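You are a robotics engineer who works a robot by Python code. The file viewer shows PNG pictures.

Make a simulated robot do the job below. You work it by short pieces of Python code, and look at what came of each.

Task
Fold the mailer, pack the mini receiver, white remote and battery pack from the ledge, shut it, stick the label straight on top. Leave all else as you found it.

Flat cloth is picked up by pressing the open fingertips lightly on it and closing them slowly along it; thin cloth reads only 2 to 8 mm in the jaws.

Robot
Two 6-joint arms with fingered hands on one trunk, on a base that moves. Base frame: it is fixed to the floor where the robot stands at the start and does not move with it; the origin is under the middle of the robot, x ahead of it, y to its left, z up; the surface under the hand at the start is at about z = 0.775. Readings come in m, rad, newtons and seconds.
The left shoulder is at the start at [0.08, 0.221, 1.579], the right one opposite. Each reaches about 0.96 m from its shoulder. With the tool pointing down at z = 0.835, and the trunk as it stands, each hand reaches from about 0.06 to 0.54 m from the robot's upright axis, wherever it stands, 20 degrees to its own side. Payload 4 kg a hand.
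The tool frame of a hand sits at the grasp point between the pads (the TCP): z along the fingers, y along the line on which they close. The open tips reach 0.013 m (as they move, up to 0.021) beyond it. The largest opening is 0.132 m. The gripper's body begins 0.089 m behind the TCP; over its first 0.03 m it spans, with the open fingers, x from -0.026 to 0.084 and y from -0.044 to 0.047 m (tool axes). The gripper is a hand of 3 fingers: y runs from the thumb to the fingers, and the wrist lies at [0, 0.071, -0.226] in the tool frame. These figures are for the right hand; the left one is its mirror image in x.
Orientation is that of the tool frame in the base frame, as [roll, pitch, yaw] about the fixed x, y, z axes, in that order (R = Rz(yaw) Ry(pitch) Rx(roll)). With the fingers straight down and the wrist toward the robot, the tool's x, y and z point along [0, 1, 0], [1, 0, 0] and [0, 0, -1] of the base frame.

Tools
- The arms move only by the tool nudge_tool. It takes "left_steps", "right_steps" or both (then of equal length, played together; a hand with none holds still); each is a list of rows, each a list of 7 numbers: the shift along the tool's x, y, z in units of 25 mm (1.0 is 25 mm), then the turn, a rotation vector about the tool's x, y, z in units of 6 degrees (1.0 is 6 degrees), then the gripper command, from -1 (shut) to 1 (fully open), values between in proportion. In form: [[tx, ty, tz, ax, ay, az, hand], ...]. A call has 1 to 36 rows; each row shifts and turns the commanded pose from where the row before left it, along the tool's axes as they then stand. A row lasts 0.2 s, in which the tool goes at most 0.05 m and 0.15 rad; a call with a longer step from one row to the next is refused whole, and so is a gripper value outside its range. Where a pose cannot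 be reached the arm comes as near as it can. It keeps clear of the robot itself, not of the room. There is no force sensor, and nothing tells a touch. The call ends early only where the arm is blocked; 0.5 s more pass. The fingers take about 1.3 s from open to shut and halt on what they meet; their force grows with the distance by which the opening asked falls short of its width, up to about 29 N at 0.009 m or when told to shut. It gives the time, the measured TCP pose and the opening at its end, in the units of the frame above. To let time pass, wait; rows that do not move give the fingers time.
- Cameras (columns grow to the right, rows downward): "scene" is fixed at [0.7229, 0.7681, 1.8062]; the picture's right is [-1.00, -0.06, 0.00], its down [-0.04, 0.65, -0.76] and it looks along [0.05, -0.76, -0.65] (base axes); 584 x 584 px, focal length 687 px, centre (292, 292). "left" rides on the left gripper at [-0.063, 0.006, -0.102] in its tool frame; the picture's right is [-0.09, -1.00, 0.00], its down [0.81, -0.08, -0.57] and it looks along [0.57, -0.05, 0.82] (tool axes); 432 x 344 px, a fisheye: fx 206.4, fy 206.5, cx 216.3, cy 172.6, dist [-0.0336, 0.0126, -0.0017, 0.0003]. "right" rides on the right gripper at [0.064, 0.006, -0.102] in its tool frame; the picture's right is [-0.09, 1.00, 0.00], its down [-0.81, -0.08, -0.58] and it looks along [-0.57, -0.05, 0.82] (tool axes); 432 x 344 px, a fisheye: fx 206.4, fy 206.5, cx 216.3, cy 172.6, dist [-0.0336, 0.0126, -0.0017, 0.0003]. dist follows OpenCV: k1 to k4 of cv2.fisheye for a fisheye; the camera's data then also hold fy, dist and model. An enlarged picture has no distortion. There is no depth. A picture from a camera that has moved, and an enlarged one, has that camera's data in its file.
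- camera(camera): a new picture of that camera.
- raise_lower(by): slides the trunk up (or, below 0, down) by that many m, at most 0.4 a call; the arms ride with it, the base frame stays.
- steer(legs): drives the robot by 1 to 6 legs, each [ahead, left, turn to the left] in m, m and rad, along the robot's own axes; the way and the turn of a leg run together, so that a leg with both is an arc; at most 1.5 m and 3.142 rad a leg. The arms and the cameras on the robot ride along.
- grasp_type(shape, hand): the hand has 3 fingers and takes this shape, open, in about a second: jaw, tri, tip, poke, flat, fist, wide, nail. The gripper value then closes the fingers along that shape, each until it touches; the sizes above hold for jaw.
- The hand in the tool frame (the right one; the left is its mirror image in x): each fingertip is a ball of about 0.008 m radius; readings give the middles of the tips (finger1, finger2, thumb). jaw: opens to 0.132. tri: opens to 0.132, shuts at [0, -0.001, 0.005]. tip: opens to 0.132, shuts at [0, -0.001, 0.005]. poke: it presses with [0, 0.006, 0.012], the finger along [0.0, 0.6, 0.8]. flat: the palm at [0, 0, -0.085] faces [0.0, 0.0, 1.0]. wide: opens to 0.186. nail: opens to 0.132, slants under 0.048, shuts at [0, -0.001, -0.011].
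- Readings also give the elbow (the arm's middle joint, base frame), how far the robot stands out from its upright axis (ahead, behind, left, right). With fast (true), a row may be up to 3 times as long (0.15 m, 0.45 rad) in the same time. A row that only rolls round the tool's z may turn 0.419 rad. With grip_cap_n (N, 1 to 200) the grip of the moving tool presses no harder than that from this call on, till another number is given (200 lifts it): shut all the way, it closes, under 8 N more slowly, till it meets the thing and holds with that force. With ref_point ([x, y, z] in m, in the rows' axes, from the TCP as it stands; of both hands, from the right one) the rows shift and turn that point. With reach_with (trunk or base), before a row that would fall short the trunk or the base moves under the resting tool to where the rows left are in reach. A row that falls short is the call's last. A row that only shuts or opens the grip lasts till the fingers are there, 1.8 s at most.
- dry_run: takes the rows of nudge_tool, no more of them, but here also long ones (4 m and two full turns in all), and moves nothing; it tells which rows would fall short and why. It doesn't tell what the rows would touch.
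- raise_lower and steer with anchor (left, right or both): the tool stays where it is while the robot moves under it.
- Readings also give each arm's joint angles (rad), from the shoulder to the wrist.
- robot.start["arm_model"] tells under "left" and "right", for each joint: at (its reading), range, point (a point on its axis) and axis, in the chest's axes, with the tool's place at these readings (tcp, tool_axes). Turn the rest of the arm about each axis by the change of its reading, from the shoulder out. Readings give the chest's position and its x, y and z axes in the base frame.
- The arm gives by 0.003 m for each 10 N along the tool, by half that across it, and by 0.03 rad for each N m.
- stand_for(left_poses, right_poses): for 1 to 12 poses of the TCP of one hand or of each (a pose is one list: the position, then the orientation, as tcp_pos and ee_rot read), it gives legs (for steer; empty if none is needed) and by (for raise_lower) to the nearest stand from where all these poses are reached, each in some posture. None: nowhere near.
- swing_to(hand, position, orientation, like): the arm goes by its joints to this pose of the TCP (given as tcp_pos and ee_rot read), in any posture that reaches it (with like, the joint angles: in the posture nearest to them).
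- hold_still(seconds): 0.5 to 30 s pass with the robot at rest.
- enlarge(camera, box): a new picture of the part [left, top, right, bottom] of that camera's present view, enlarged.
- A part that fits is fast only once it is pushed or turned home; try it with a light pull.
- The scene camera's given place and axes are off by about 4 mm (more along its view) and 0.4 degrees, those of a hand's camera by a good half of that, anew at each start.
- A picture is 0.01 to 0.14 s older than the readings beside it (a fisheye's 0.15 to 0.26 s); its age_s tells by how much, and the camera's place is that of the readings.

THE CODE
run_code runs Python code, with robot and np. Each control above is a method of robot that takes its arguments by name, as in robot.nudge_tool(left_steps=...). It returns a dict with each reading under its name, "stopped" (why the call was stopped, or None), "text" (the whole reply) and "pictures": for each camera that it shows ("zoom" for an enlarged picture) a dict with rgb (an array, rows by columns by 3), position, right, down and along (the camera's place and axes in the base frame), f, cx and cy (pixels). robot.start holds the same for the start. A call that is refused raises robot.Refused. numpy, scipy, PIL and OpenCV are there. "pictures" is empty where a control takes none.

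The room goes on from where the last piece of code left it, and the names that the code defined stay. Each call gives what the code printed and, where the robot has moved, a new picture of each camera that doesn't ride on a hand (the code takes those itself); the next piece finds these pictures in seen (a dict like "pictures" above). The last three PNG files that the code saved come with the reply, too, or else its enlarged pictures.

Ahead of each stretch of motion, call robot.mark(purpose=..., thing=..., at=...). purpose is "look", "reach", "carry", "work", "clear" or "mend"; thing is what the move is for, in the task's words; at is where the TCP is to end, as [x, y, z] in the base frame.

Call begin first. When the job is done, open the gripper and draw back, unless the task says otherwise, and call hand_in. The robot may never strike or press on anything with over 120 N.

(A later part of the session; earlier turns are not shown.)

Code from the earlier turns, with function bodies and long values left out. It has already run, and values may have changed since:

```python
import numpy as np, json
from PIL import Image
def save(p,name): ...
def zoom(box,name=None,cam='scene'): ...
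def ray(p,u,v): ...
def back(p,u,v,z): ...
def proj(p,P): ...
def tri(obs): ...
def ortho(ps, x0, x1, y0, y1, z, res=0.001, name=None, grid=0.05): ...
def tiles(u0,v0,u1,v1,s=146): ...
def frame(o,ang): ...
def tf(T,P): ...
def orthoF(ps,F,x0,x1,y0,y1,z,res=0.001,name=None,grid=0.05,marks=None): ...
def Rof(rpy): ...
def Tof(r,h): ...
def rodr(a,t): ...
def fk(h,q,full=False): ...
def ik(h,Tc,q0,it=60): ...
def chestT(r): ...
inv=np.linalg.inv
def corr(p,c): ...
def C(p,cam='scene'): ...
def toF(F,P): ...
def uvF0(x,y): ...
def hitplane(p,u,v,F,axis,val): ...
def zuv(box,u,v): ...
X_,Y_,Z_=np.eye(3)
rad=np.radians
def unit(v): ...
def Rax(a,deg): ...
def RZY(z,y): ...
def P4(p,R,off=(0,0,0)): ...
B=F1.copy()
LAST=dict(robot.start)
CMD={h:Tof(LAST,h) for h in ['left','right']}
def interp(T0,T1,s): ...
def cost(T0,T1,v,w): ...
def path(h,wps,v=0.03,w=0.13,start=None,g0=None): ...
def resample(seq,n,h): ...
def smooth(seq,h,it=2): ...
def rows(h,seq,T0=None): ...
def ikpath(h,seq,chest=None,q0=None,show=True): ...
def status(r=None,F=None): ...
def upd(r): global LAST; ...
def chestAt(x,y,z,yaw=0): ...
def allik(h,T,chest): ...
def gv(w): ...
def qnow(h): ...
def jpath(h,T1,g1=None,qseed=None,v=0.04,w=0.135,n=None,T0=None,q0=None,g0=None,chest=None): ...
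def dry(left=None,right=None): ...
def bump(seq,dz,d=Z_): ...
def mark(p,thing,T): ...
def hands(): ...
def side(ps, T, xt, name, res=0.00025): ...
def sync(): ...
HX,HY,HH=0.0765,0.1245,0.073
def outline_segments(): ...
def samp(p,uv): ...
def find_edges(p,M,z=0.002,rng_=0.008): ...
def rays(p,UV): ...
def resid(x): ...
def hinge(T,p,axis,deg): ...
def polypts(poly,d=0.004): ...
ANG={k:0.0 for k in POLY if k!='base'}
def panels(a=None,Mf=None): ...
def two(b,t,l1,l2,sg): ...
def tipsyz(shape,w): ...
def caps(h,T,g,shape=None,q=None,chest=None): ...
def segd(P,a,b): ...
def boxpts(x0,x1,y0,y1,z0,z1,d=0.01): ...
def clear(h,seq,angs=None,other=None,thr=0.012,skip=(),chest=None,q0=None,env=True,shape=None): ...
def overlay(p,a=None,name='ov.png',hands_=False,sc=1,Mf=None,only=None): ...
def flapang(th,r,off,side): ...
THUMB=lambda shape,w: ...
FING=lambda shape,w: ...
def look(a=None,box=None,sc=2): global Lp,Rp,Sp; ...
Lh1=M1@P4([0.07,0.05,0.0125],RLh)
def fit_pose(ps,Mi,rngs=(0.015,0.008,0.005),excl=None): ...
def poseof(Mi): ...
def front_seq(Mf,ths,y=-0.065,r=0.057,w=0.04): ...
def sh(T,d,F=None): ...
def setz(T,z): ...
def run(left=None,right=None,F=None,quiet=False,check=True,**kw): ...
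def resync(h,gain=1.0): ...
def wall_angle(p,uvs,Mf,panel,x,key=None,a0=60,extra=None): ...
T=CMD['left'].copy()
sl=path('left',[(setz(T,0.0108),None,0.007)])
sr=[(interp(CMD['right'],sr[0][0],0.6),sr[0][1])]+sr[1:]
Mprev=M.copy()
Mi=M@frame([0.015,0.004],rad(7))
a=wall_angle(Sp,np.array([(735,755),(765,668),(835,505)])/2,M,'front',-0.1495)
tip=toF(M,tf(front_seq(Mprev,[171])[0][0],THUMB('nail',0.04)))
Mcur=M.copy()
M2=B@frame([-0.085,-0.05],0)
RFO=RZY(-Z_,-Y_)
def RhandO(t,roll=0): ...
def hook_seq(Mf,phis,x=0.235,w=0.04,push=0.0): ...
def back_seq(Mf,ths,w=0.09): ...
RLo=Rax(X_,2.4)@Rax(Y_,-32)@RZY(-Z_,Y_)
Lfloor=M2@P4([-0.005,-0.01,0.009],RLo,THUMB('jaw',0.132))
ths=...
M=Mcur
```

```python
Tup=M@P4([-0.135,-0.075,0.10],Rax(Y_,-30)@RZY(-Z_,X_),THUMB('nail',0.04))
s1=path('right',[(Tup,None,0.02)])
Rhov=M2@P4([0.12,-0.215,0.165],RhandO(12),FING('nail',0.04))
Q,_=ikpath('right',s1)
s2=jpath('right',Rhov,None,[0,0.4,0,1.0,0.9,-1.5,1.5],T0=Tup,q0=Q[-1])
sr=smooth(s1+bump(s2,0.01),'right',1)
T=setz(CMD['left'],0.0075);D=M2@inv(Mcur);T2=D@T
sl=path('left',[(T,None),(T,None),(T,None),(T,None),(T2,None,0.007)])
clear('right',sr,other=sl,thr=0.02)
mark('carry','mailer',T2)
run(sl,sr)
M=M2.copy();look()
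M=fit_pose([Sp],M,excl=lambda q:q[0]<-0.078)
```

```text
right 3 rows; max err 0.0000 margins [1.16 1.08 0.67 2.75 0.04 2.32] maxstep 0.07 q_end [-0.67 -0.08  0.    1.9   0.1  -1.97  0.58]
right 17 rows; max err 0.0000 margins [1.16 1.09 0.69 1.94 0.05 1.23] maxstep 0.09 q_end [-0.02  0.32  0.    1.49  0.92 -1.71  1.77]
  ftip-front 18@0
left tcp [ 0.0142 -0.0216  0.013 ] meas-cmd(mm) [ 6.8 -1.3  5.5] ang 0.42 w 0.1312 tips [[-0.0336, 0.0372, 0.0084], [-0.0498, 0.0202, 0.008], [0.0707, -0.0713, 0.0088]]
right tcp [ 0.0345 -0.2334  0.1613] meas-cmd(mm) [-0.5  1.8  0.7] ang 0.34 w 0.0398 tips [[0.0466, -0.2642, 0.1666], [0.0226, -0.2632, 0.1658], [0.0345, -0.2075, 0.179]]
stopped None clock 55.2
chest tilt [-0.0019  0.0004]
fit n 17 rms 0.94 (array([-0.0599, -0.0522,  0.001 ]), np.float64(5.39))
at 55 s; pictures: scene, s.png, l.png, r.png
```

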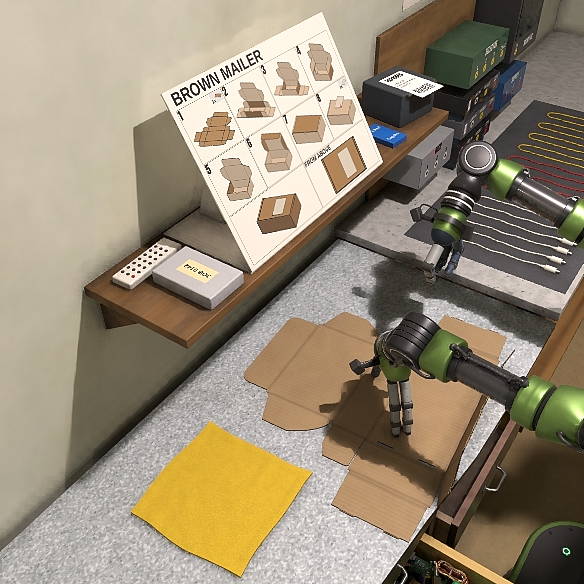

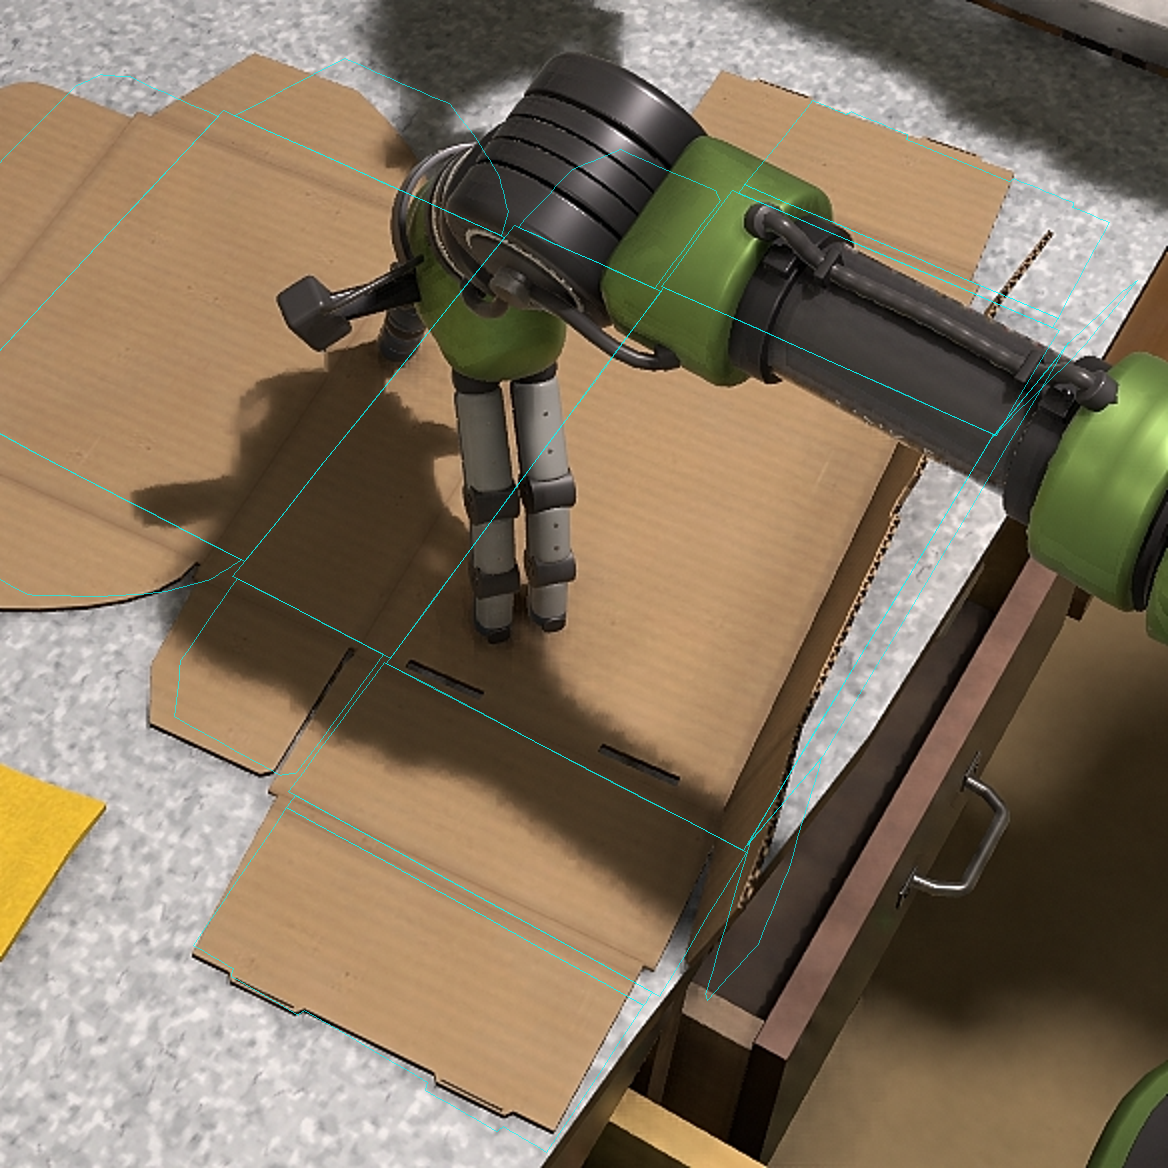

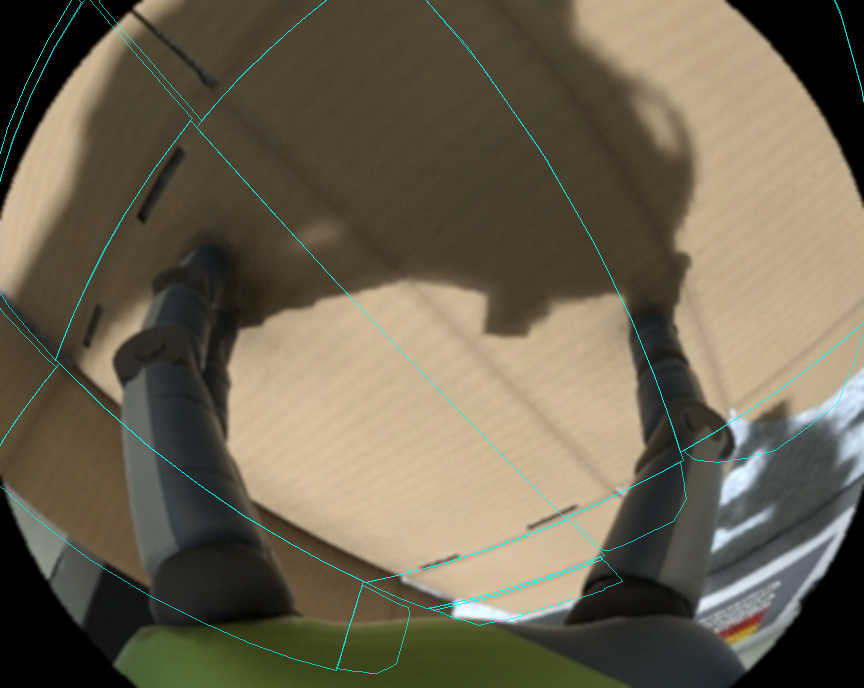

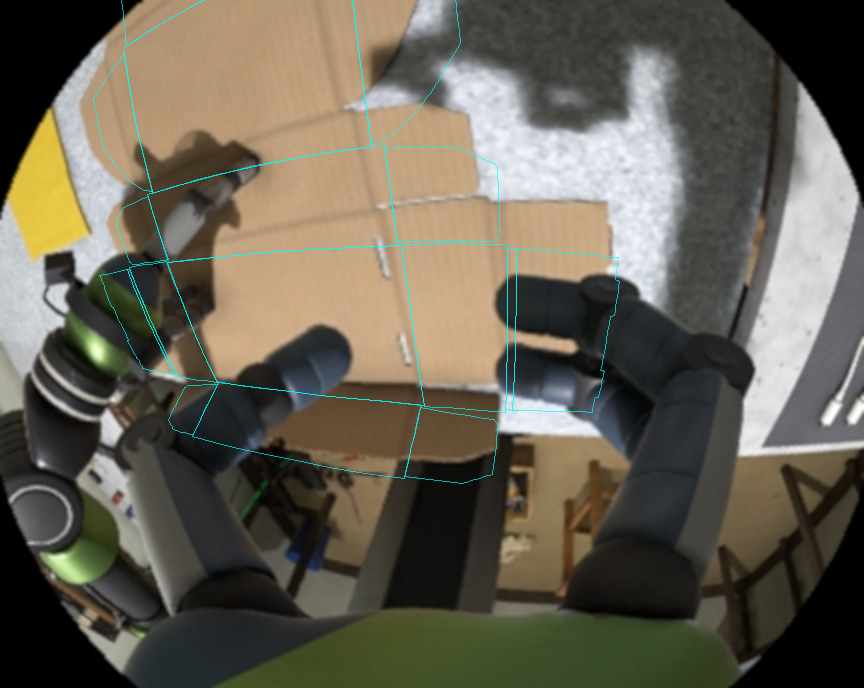

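```python
M=fit_pose([Sp,Rp],M,rngs=(0.008,0.005),excl=lambda q:q[0]<-0.078)
RLo=Rax(X_,2.4)@Rax(Y_,-34)@RZY(-Z_,Y_)
Lfloor=M@P4([-0.012,-0.012,0.009],RLo,THUMB('jaw',0.132))
T=CMD['left']
s1=path('left',[(setz(sh(T,[0.004,0,0]),0.03),None,0.012)])
s2=path('left',[(sh(Lfloor,[0,0,0.02]),None,0.02)],start=s1[-1][0])
sl=smooth(s1+bump(s2,0.01),'left',1)
clear('left',sl,thr=0.015)
ch=chestT(LAST);ch[2,3]-=0.125
clear('left',[(Lfloor,1.0)],{'back':116},chest=ch,thr=0.02)
phis=list(range(0,66,8))
clear('right',hook_seq(M,phis),[{'dustR':p_} for p_ in phis],chest=ch,q0=[0,0.7,0,0.8,0.9,-1.5,1.5],thr=0.04)
mark('reach','mailer',Lfloor)
run(sl)
off={h:inv(Tof(LAST,h))@CMD[h] for h in CMD}
r=upd(robot.raise_lower(by=-0.125,anchor='left'));print(r['text'])
CMD['right'][2,3]-=0.125
status()
```

```text
fit n 51 rms 0.61 (array([-0.0621, -0.0515,  0.001 ]), np.float64(4.86))
left 10 rows; max err 0.0000 margins [1.73 0.81 0.76 2.14 1.01 0.61] maxstep 0.19 q_end [-0.08 -0.34  0.    1.81  0.73 -0.94  1.23]
  ftip-base 5@0; ttip-back 6@0; ftip-table 6@0; ttip-table 6@0
left 1 rows; max err 0.0000 margins [1.79 0.79 0.44 2.24 0.83 1.56] maxstep 0.00 q_end [-0.08 -0.36  0.    2.13  0.62 -1.17  1.44]
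  ftip-outL 0@0; ftip-table 1@0; ttip-base 1@0; ttip-table 2@0; cam-lid 2@0; ftip-base 7@0; brk-lid 12@0; palm-front 13@0; f2-outL 13@0; f2-base 13@0; f2-table 14@0; f1-front 15@0; t2-base 18@0; t2-table 19@0
right 9 rows; max err 0.0136 margins [1.77 1.07 0.   1.71 0.57 1.72] maxstep 0.06 q_end [-0.09  1.05  0.    0.21  1.15 -1.44  1.29]
  ftip-table 2@0; ftip-dustR 3@0; f2-table 5@0; ttip-dustR 14@0; ttip-table 15@0; f2-dustR 15@8; ttip-lid 18@0; f1-table 31@0; t2-lid 31@0; t2-dustR 31@0; t2-table 32@0; wrist-ledge 36@8; fore-ledge 38@8
left tcp [-0.0815  0.0097  0.0382] meas-cmd(mm) [ 0.3 -0.7  1.5] ang 0.21 w 0.1318 tips [[-0.0748, 0.0845, 0.0431], [-0.0946, 0.0835, 0.0306], [-0.0725, -0.0648, 0.0318]]
right tcp [ 0.0349 -0.2332  0.1608] meas-cmd(mm) [-0.1  2.   0.2] ang 0.15 w 0.0398 tips [[0.047, -0.2639, 0.1662], [0.023, -0.2629, 0.1655], [0.0349, -0.2072, 0.1784]]
stopped None clock 57.9
chest tilt [-0.002  0.   ]
clock: 60.6
left_tcp_pos: [0.5372, -0.0462, 0.813]
left_ee_rot: [3.089, 0.596, 2.655]
left_gripper_width: 0.1318
left_shape: jaw
left_fingertips: [[-0.0118, 0.0741, 0.006], [0.0117, 0.0742, 0.0052], [-0.0004, -0.0752, 0.004]]
left_joint angles: [-0.089, -0.36, 0.0, 2.189, 0.599, -1.215, 1.484]
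left_elbow: [0.1757, 0.2684, 0.9539]
right_tcp_pos: [0.5103, -0.3152, 0.8094]
right_ee_rot: [-2.931, -0.002, -0.544]
right_gripper_width: 0.0398
right_shape: nail
right_fingertips: [[0.0122, 0.0289, -0.0117], [-0.0118, 0.0281, -0.0108], [0.0, -0.0291, -0.0118]]
right_joint angles: [-0.019, 0.312, 0.0, 1.504, 0.922, -1.707, 1.772]
right_elbow: [0.1535, -0.2431, 0.9737]
trunk travel left (down, up): [-0.566, 0.274]
robot x, y, heading: [0.0707, 0.0639, -0.549]
stands out: [0.663, 0.29, 0.299, 0.294]
chest position: [0.0743, 0.0635, 1.3151]
chest axes: [[0.8537, -0.5208, -0.0018], [0.5208, 0.8537, 0.0], [0.0016, -0.0009, 1.0]]
left tcp [-0.0818  0.0101  0.0385] meas-cmd(mm) [ 0.1 -0.2  1.8] ang 0.21 w 0.1318 tips [[-0.075, 0.085, 0.0434], [-0.0949, 0.0839, 0.0309], [-0.0728, -0.0644, 0.0321]]
right tcp [ 0.0342 -0.2341  0.0349] meas-cmd(mm) [-0.8  1.1 -0.7] ang 0.15 w 0.0398 tips [[0.0463, -0.2648, 0.0403], [0.0223, -0.2638, 0.0396], [0.0341, -0.2081, 0.0525]]
stopped None clock 60.6
at 61 s; pictures: scene
```

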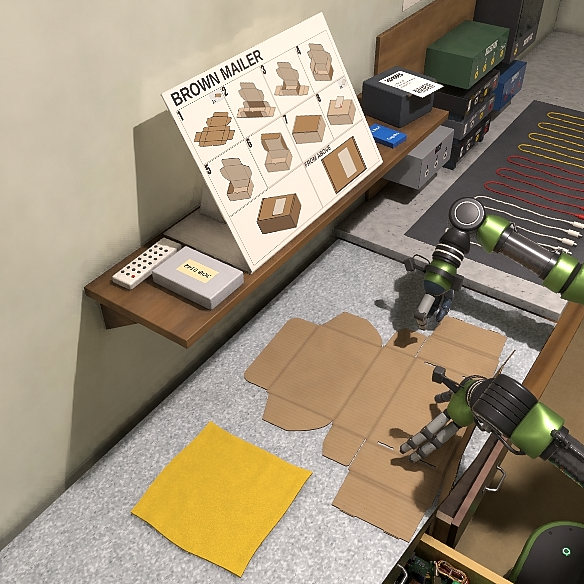

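```python
for zc in (1.29,1.27,1.25):
    ch=chestT(LAST);ch[2,3]=zc;print(zc)
    ikpath('right',[(sh(hook_seq(M,[0],x=0.232)[0][0],[0,-0.015,0],M),0)]+hook_seq(M,phis,x=0.232),chest=ch,q0=[0,0.7,0,0.8,0.9,-1.5,1.5])
    ikpath('left',[(Lfloor,1)],chest=ch)
    for nm,h,T in [('R side scoop','right',M@P4([0,-0.28,0.01],RhandO(12),FING('nail',0.04))),('R side scoop thumb','right',M@P4([0,-0.28,0.01],Rax(X_,12)@RZY(-Z_,Y_),THUMB('nail',0.04))),('L flap hold','left',M@P4([0,0.235,0.013],RZY(-Z_,-X_)))]:
        print('  ',nm,[q.round(2).tolist() for q in allik(h,T,ch)])
```

```text
1.29
right 10 rows; max err 1.0450 margins [1.77 0.   0.   1.41 0.59 0.  ] maxstep 3.15 q_end [-0.06  1.1   0.    0.34  1.24 -1.4  -3.  ]
left 1 rows; max err 0.0000 margins [1.78 0.8  0.37 2.26 0.77 1.51] maxstep 0.00 q_end [-0.08 -0.35  0.    2.19  0.6  -1.23  1.49]
   R side scoop [[0.13, 0.15, 0.0, 1.7, 0.96, -1.92, 1.67], [0.13, 0.15, 0.0, 1.7, -2.19, 1.92, -1.47]]
   R side scoop thumb [[-0.2, 0.15, 0.0, 1.8, -0.53, -1.95, -1.66], [-0.2, 0.15, 0.0, 1.8, 2.61, 1.95, 1.48]]
   L flap hold [[0.3, -0.13, 0.0, 2.1, 0.14, -1.29, 2.94]]
1.27
right 10 rows; max err 0.0000 margins [1.77 1.23 0.44 1.73 0.44 1.45] maxstep 0.05 q_end [-0.09  0.88  0.    0.67  1.13 -1.57  1.56]
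left 1 rows; max err 0.0000 margins [1.78 0.81 0.32 2.27 0.72 1.47] maxstep 0.00 q_end [-0.08 -0.34  0.    2.24  0.59 -1.29  1.53]
   R side scoop [[0.13, 0.16, 0.0, 1.75, 0.97, -1.95, 1.72], [0.13, 0.16, 0.0, 1.75, -2.17, 1.95, -1.42]]
   R side scoop thumb [[-0.2, 0.16, 0.0, 1.84, -0.54, -2.0, -1.69], [-0.2, 0.16, 0.0, 1.84, 2.6, 2.0, 1.45]]
   L flap hold [[0.3, -0.11, 0.0, 2.15, 0.14, -1.35, 2.95]]
1.25
right 10 rows; max err 0.0000 margins [1.77 1.27 0.57 1.73 0.4  1.38] maxstep 0.03 q_end [-0.09  0.87  0.    0.75  1.13 -1.6   1.62]
left 1 rows; max err 0.0000 margins [1.78 0.83 0.27 2.28 0.67 1.44] maxstep 0.00 q_end [-0.08 -0.32  0.    2.29  0.58 -1.34  1.57]
   R side scoop [[0.13, 0.18, 0.0, 1.79, 0.99, -1.98, 1.77], [0.13, 0.18, 0.0, 1.79, -2.15, 1.98, -1.37]]
   R side scoop thumb []
   L flap hold [[0.3, -0.09, 0.0, 2.19, 0.14, -1.42, 2.96]]
at 61 s; pictures: none, as the robot has not moved
```

```python
Hk=hook_seq(M,[0],x=0.232)[0][0]
mark('reach','mailer lid flap',sh(Hk,[0,-0.014,0.006],M))
r=upd(robot.raise_lower(by=-0.045,anchor='both'));status()
resync('left',0.5);resync('right',0.5)
sr=smooth(path('right',[(sh(Hk,[-0.02,-0.014,0.018],M),None,0.025),(sh(Hk,[0,-0.014,0.007],M),None,0.008)]),'right',1)
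sl=path('left',[(sh(Lfloor,[0,0,0.004]),None,0.008),(sh(Lfloor,[0,0,-0.0045]),None,0.003)])
run(sl,sr)
look(box=[250,270,450,470])
pz=C(zoom([210,110,350,250],None,'right'),'right');overlay(pz,name='r.png',sc=2)
```

```text
left tcp [-0.0814  0.0099  0.0385] meas-cmd(mm) [ 0.4 -0.5  1.8] ang 0.21 w 0.1318 tips [[-0.0746, 0.0847, 0.0434], [-0.0945, 0.0837, 0.0309], [-0.0724, -0.0646, 0.0321]]
right tcp [ 0.0347 -0.2347  0.0349] meas-cmd(mm) [-0.3  0.6 -0.7] ang 0.15 w 0.0398 tips [[0.0469, -0.2654, 0.0403], [0.0229, -0.2644, 0.0396], [0.0347, -0.2087, 0.0525]]
stopped None clock 62.0
left tcp [-0.0799  0.0094  0.0178] meas-cmd(mm) [ 1.9 -1.   5.6] ang 0.65 w 0.1318 tips [[-0.0731, 0.0842, 0.0228], [-0.093, 0.0844, 0.0106], [-0.0709, -0.0651, 0.0115]]
right tcp [ 0.1829 -0.1962  0.013 ] meas-cmd(mm) [-0.2  0.7  0.9] ang 0.40 w 0.0398 tips [[0.1977, -0.2257, 0.0185], [0.1738, -0.2269, 0.0177], [0.1804, -0.1703, 0.0306]]
stopped None clock 65.2
chest tilt [-0.0015  0.0002]
at 65 s; pictures: scene, s.png, l.png, r.png
```

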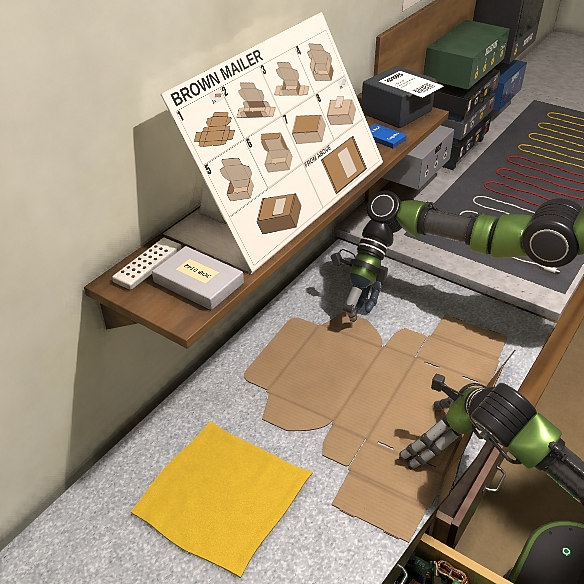

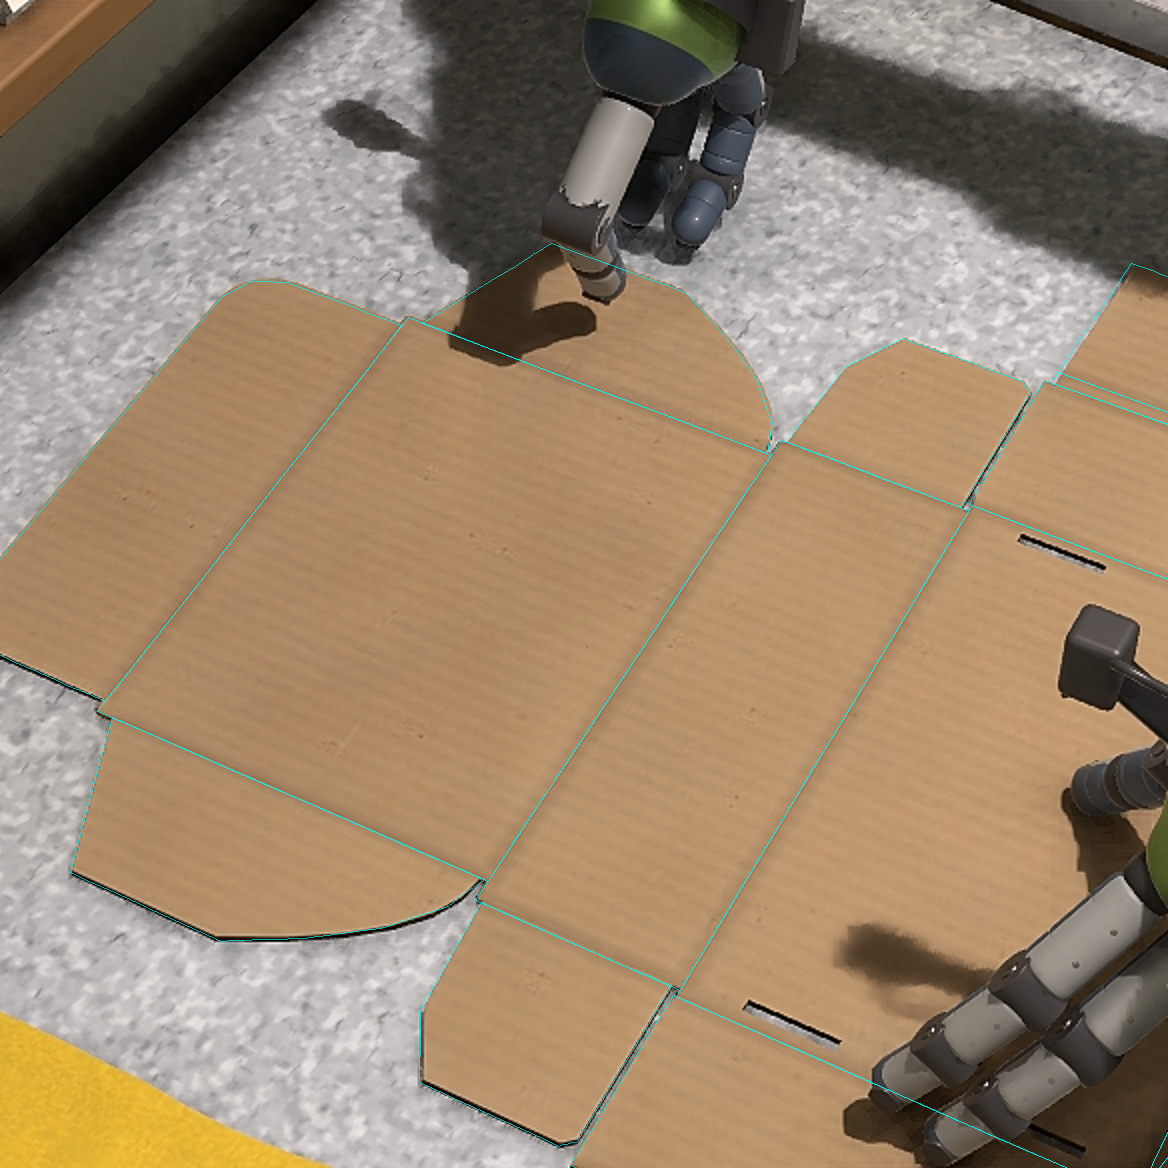

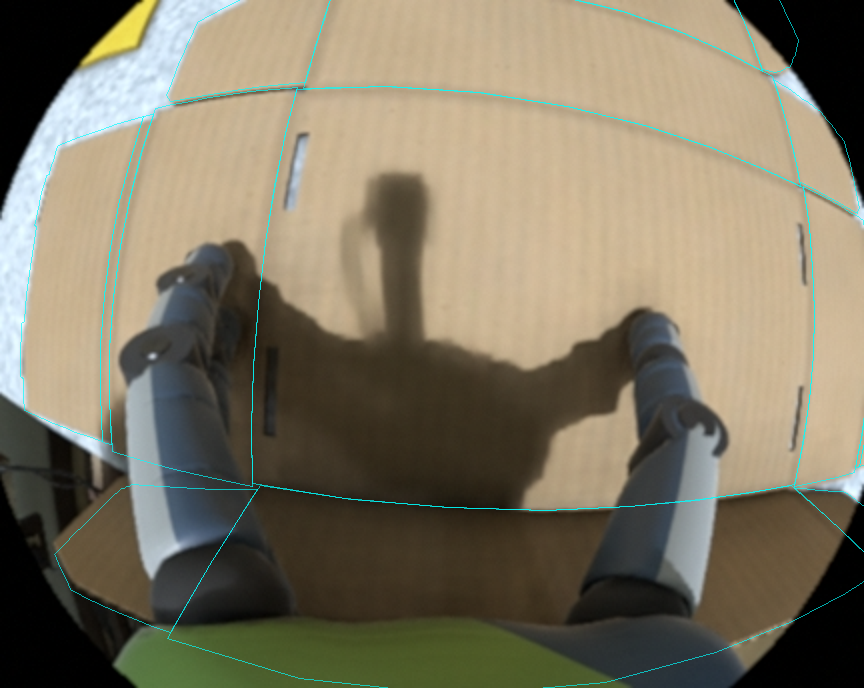

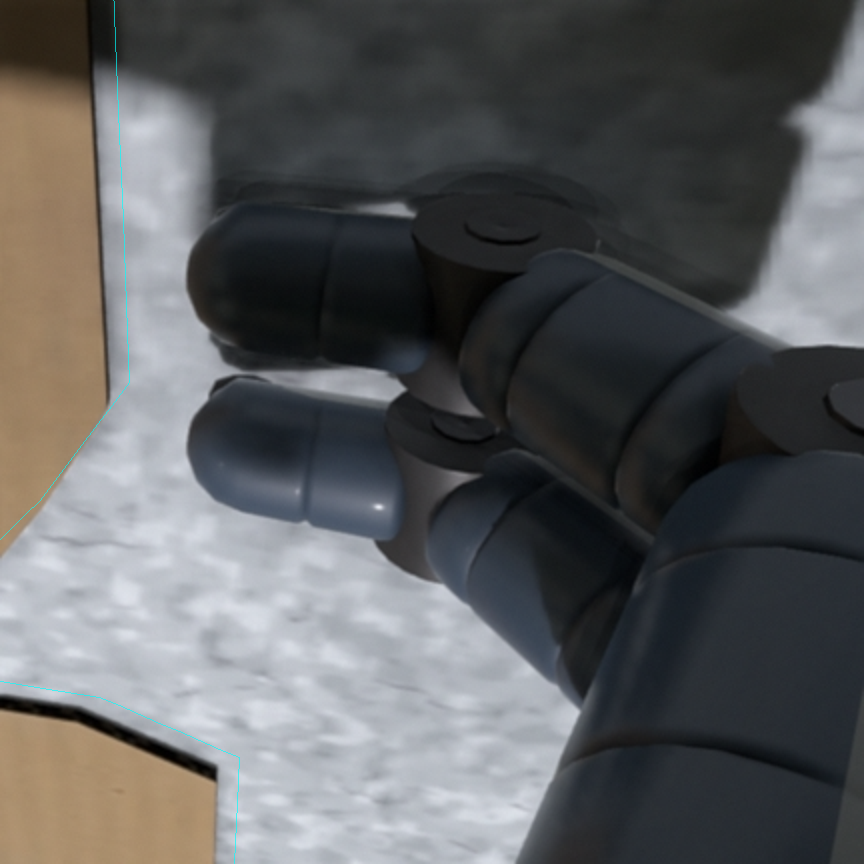

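```python
def Rtip(x,y,z,t,roll=0,w=0.04,Mf=None): return (M if Mf is None else Mf)@P4([x,y,z],RhandO(t,roll),FING('nail',w))
sr=path('right',[(Rtip(0.232,-0.193,0.0072,12),None,0.004),(Rtip(0.232,-0.176,0.0072,12),None,0.004)])
mark('work','mailer lid flap',sr[-1][0])
run(None,sr,F=M)
pz=C(zoom([210,110,350,250],None,'right'),'right');overlay(pz,name='r.png',sc=2)
zoom([320,290,400,370],'z1.png');
```

```text
left tcp [-0.0125  0.0618  0.0168] meas-cmd(mm) [ 1.9 -1.5  5.6] ang 0.72 w 0.1318 tips [[0.0003, 0.1358, 0.0218], [-0.0194, 0.1377, 0.0096], [-0.0097, -0.0132, 0.0105]]
right tcp [ 0.231  -0.1468  0.0032] meas-cmd(mm) [-1.  -0.6  1.4] ang 0.40 w 0.0416 tips [[0.2435, -0.1782, 0.0065], [0.2191, -0.1773, 0.0068], [0.2308, -0.1207, 0.0207]]
stopped None clock 67.5
chest tilt [-0.0015  0.0006]
at 67 s; pictures: scene, r.png, z1.png
```

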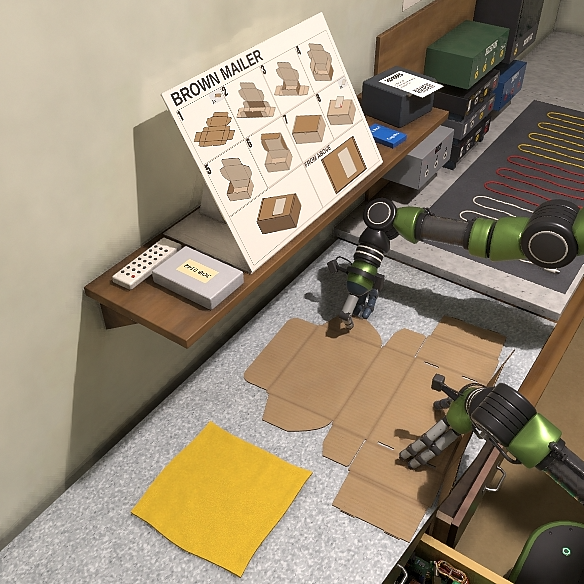

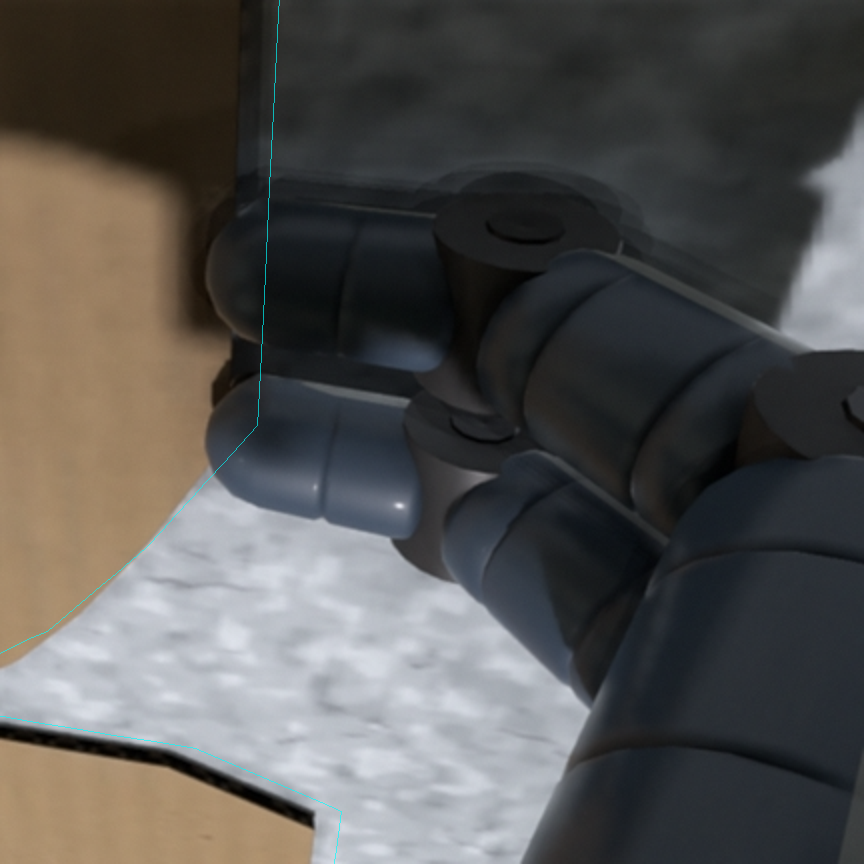

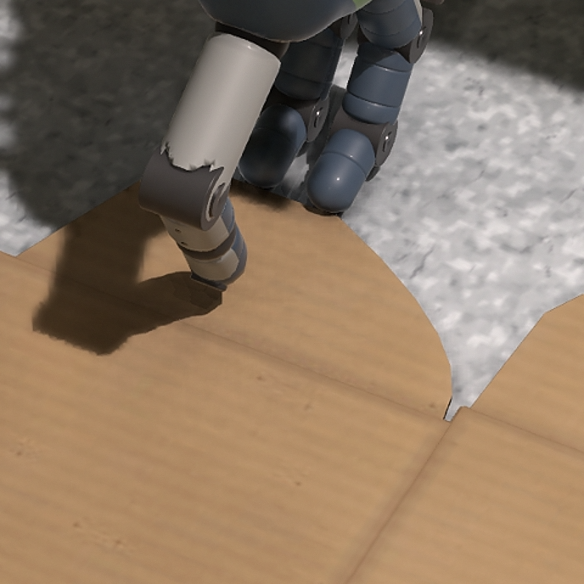

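```python
def hook2(phis):
    return [(Rtip(0.232,-0.1115-0.064*np.cos(rad(ph)),0.0072+0.064*np.sin(rad(ph)),np.interp(ph,[0,65],[12,22])),gv(0.04)) for ph in phis]
sr=hook2([2,5,9,14,20,27])
mark('work','mailer lid flap',sr[-1][0])
run(None,sr,F=M)
pz=C(zoom([150,60,370,280],None,'right'),'right');overlay(pz,{'dustR':27},name='r.png',sc=2)
zoom([300,270,420,390],'z1.png');
```

```text
left tcp [-0.0136  0.0639  0.0172] meas-cmd(mm) [0.8 0.6 6. ] ang 0.93 w 0.1303 tips [[-0.0014, 0.138, 0.0222], [-0.0217, 0.1389, 0.0101], [-0.01, -0.0111, 0.0108]]
right tcp [ 0.2326 -0.1371  0.0339] meas-cmd(mm) [0.6 1.3 0.9] ang 0.34 w 0.0393 tips [[0.2438, -0.1657, 0.0377], [0.22, -0.1672, 0.0368], [0.2325, -0.1124, 0.0533]]
stopped None clock 69.5
chest tilt [-0.0015  0.    ]
at 69 s; pictures: scene, r.png, z1.png
```

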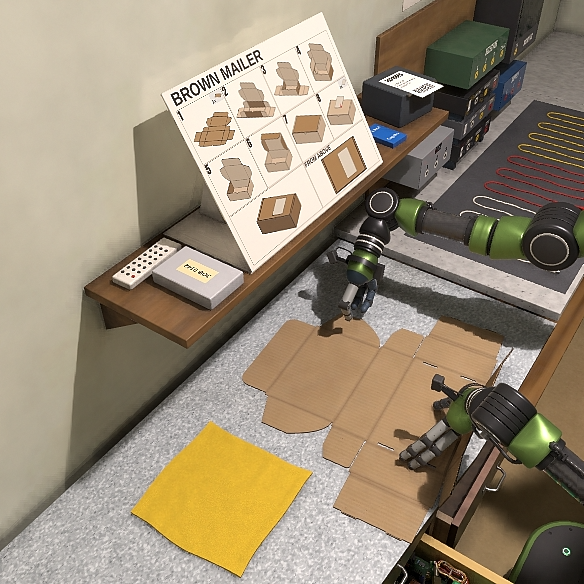

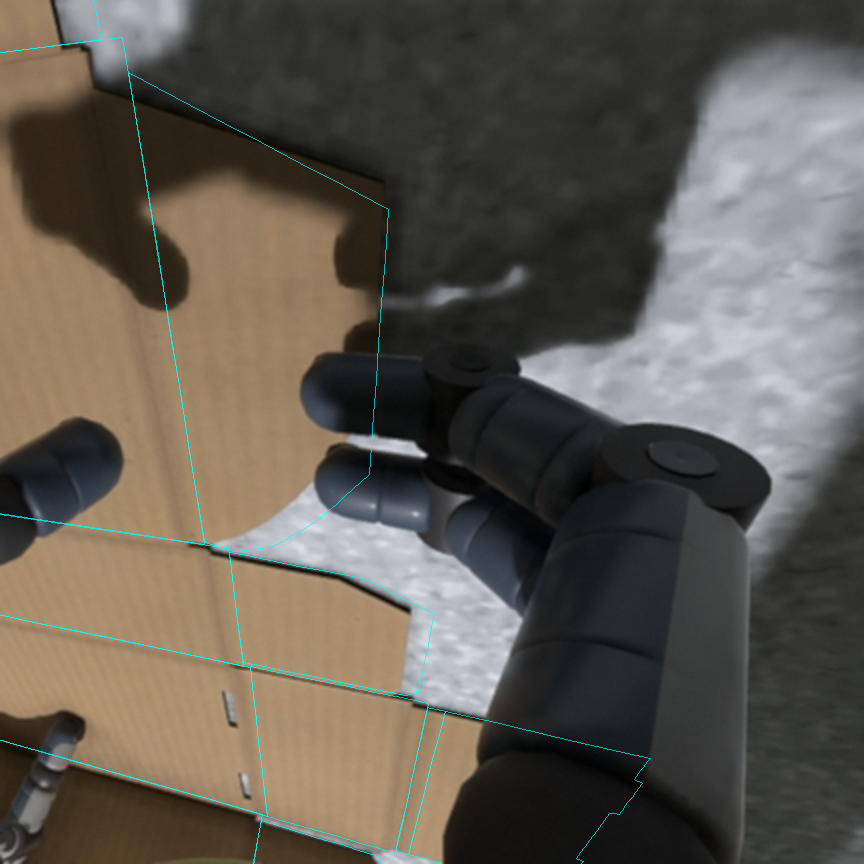

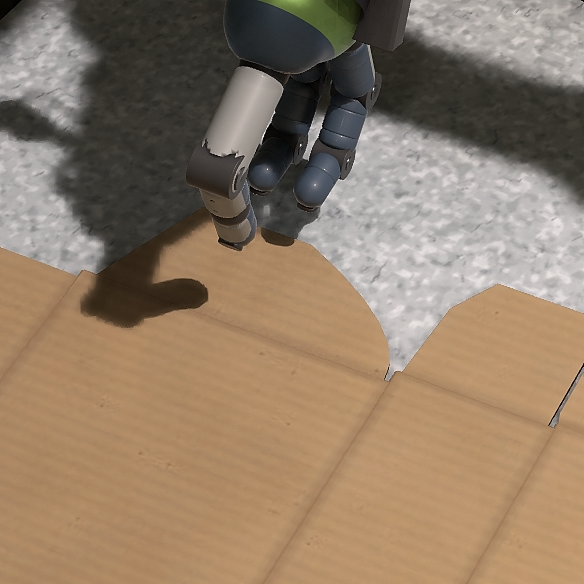

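```python
p=zoom([342,285,382,325]);Image.fromarray(p['rgb']).resize((1000,1000),Image.BICUBIC).save('z1.png')
Sp=C(zoom([240,290,530,580]));M=fit_pose([Sp],M,rngs=(0.01,0.005),excl=lambda q:q[0]<-0.078)
pz=C(zoom([100,20,400,320],None,'right'),'right');fit_pose([pz],M,rngs=(0.008,0.005),excl=lambda q:q[0]<-0.078)
overlay(pz,name='r.png',sc=2)
p=zoom([110,150,190,230],None,'right');Image.fromarray((np.clip(p['rgb']/255.,0,1)**0.5*255).astype(np.uint8)).resize((864,864),Image.BICUBIC).save('z2.png')
```

```text
fit n 58 rms 0.73 (array([-0.0616, -0.0499,  0.001 ]), np.float64(5.93))
fit n 48 rms 0.48 (array([-0.0659, -0.0477,  0.001 ]), np.float64(6.02))
at 69 s; pictures: z1.png, r.png, z2.png
```

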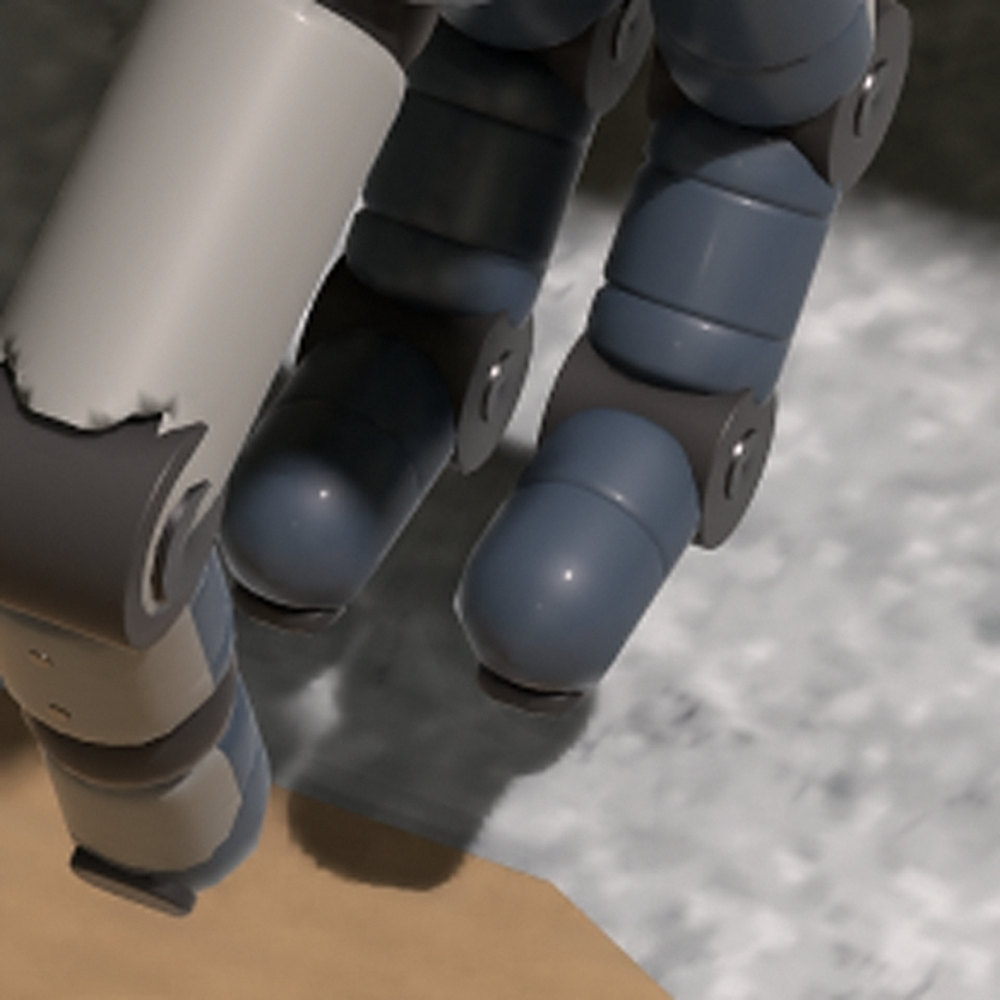

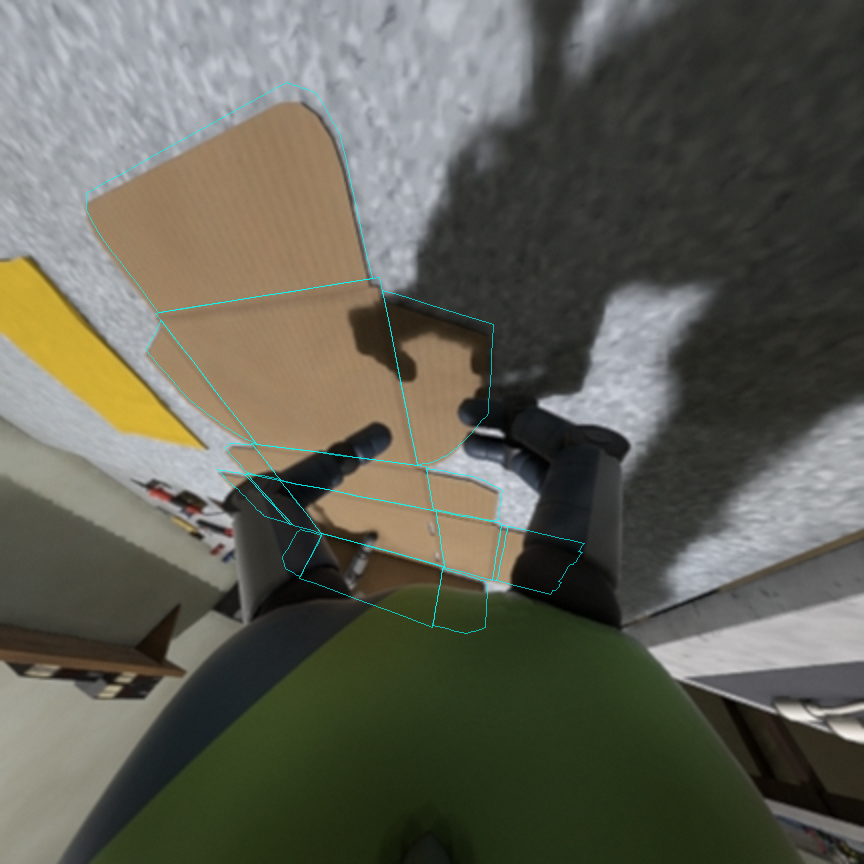

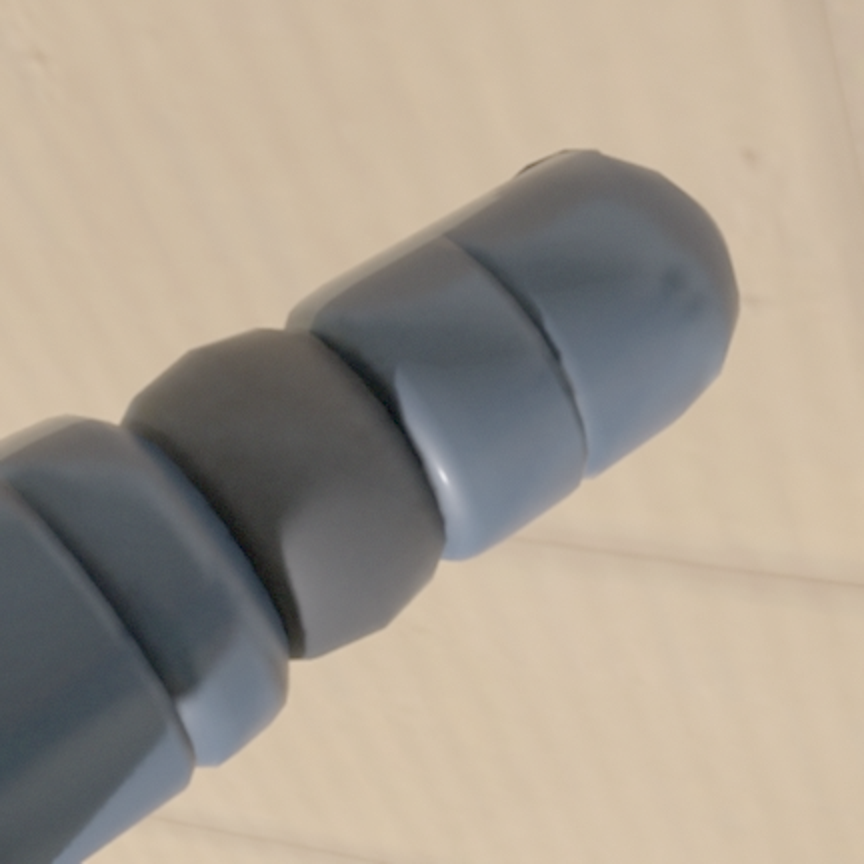

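```python
sr=path('right',[(Rtip(0.236,-0.190,0.020,6),None,0.015),(Rtip(0.236,-0.190,0.0025,6),None,0.005)])
mark('mend','mailer lid flap',sr[-1][0])
run(None,sr,F=M);print(LAST['right_fingertips'])
pz=C(zoom([210,110,350,250],None,'right'),'right');overlay(pz,name='r.png',sc=2)
p=zoom([335,300,385,350]);Image.fromarray(p['rgb']).resize((1000,1000),Image.BICUBIC).save('z1.png')
```

```text
left tcp [-0.0133  0.0625  0.0173] meas-cmd(mm) [0.6 0.5 6.1] ang 0.84 w 0.1319 tips [[0.0004, 0.1364, 0.0223], [-0.0198, 0.1377, 0.0102], [-0.0113, -0.0125, 0.0109]]
right tcp [ 0.2377 -0.1599 -0.0016] meas-cmd(mm) [1.7 1.  4.4] ang 0.20 w 0.0402 tips [[0.2487, -0.1875, 0.0073], [0.2255, -0.1876, 0.0072], [0.2377, -0.1322, 0.0131]]
stopped None clock 71.3
chest tilt [-0.0007 -0.0001]
[[0.0111, 0.0265, -0.0116], [-0.0121, 0.0266, -0.0116], [0.0, -0.0291, -0.0118]]
at 71 s; pictures: scene, r.png, z1.png
```

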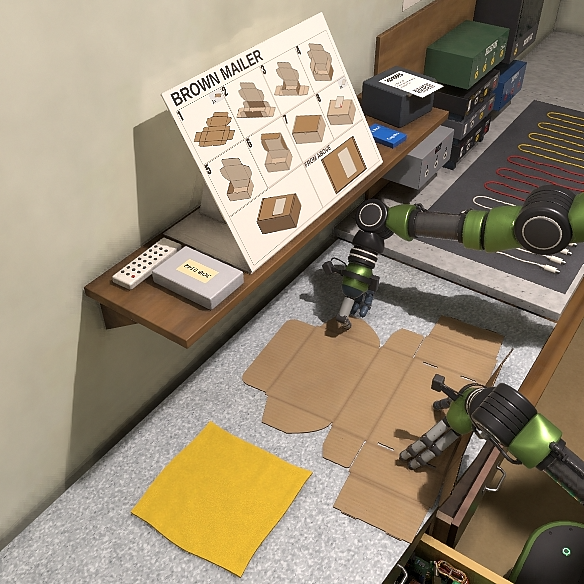

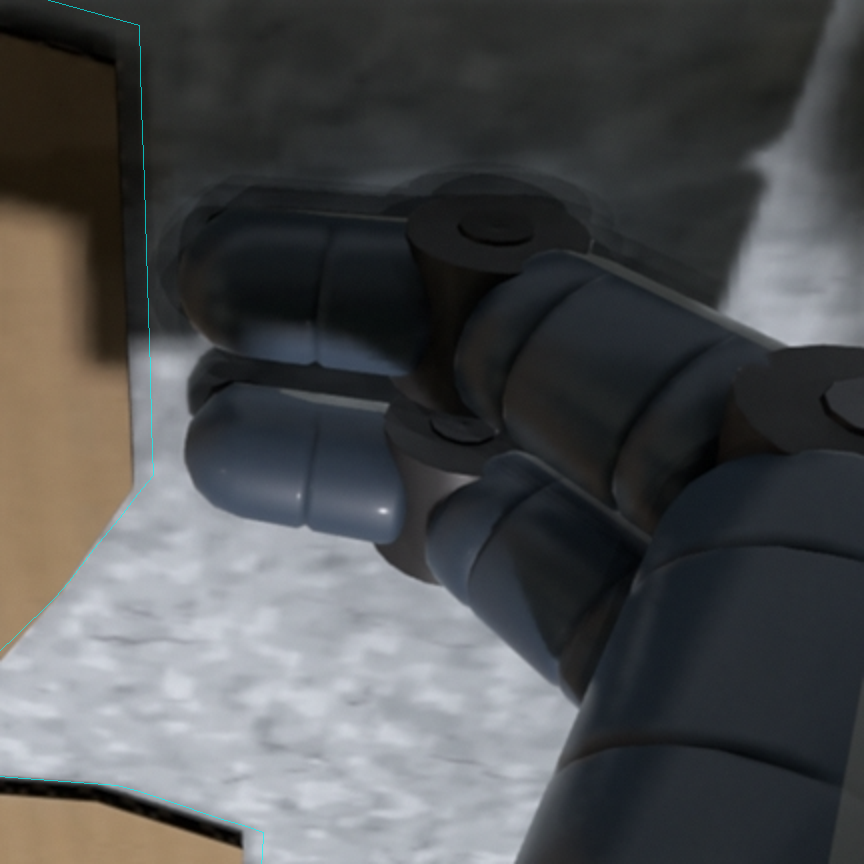

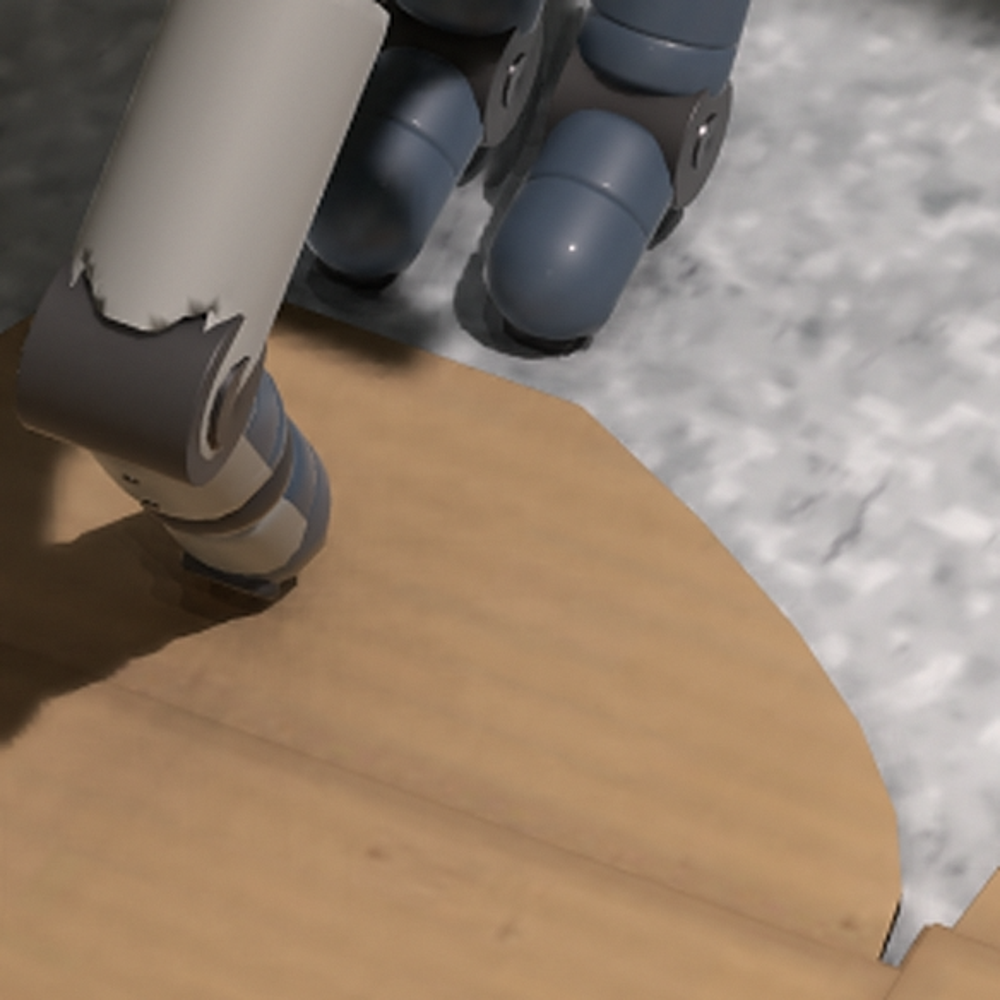

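```python
sr=path('right',[(Rtip(0.236,-0.178,0.0030,6),None,0.004)])
mark('work','mailer lid flap',sr[-1][0])
run(None,sr,F=M);print(LAST['right_fingertips'])
pz=C(zoom([210,110,350,250],None,'right'),'right');overlay(pz,name='r.png',sc=2)
p=zoom([335,300,385,350]);Image.fromarray(p['rgb']).resize((1000,1000),Image.BICUBIC).save('z1.png')
```

```text
left tcp [-0.0132  0.0622  0.0175] meas-cmd(mm) [0.6 0.2 6.3] ang 0.93 w 0.1316 tips [[0.0005, 0.1361, 0.0225], [-0.0198, 0.1374, 0.0104], [-0.0112, -0.0128, 0.0111]]
right tcp [ 0.2382 -0.1503 -0.0001] meas-cmd(mm) [ 2.2 -1.3  5.4] ang 0.54 w 0.0413 tips [[0.2501, -0.1802, 0.0081], [0.2261, -0.1807, 0.008], [0.2382, -0.1225, 0.0144]]
stopped None clock 72.8
chest tilt [-0.0005  0.0003]
[[0.0119, 0.029, -0.011], [-0.0121, 0.0295, -0.011], [0.0, -0.0291, -0.0118]]
at 73 s; pictures: scene, r.png, z1.png
```

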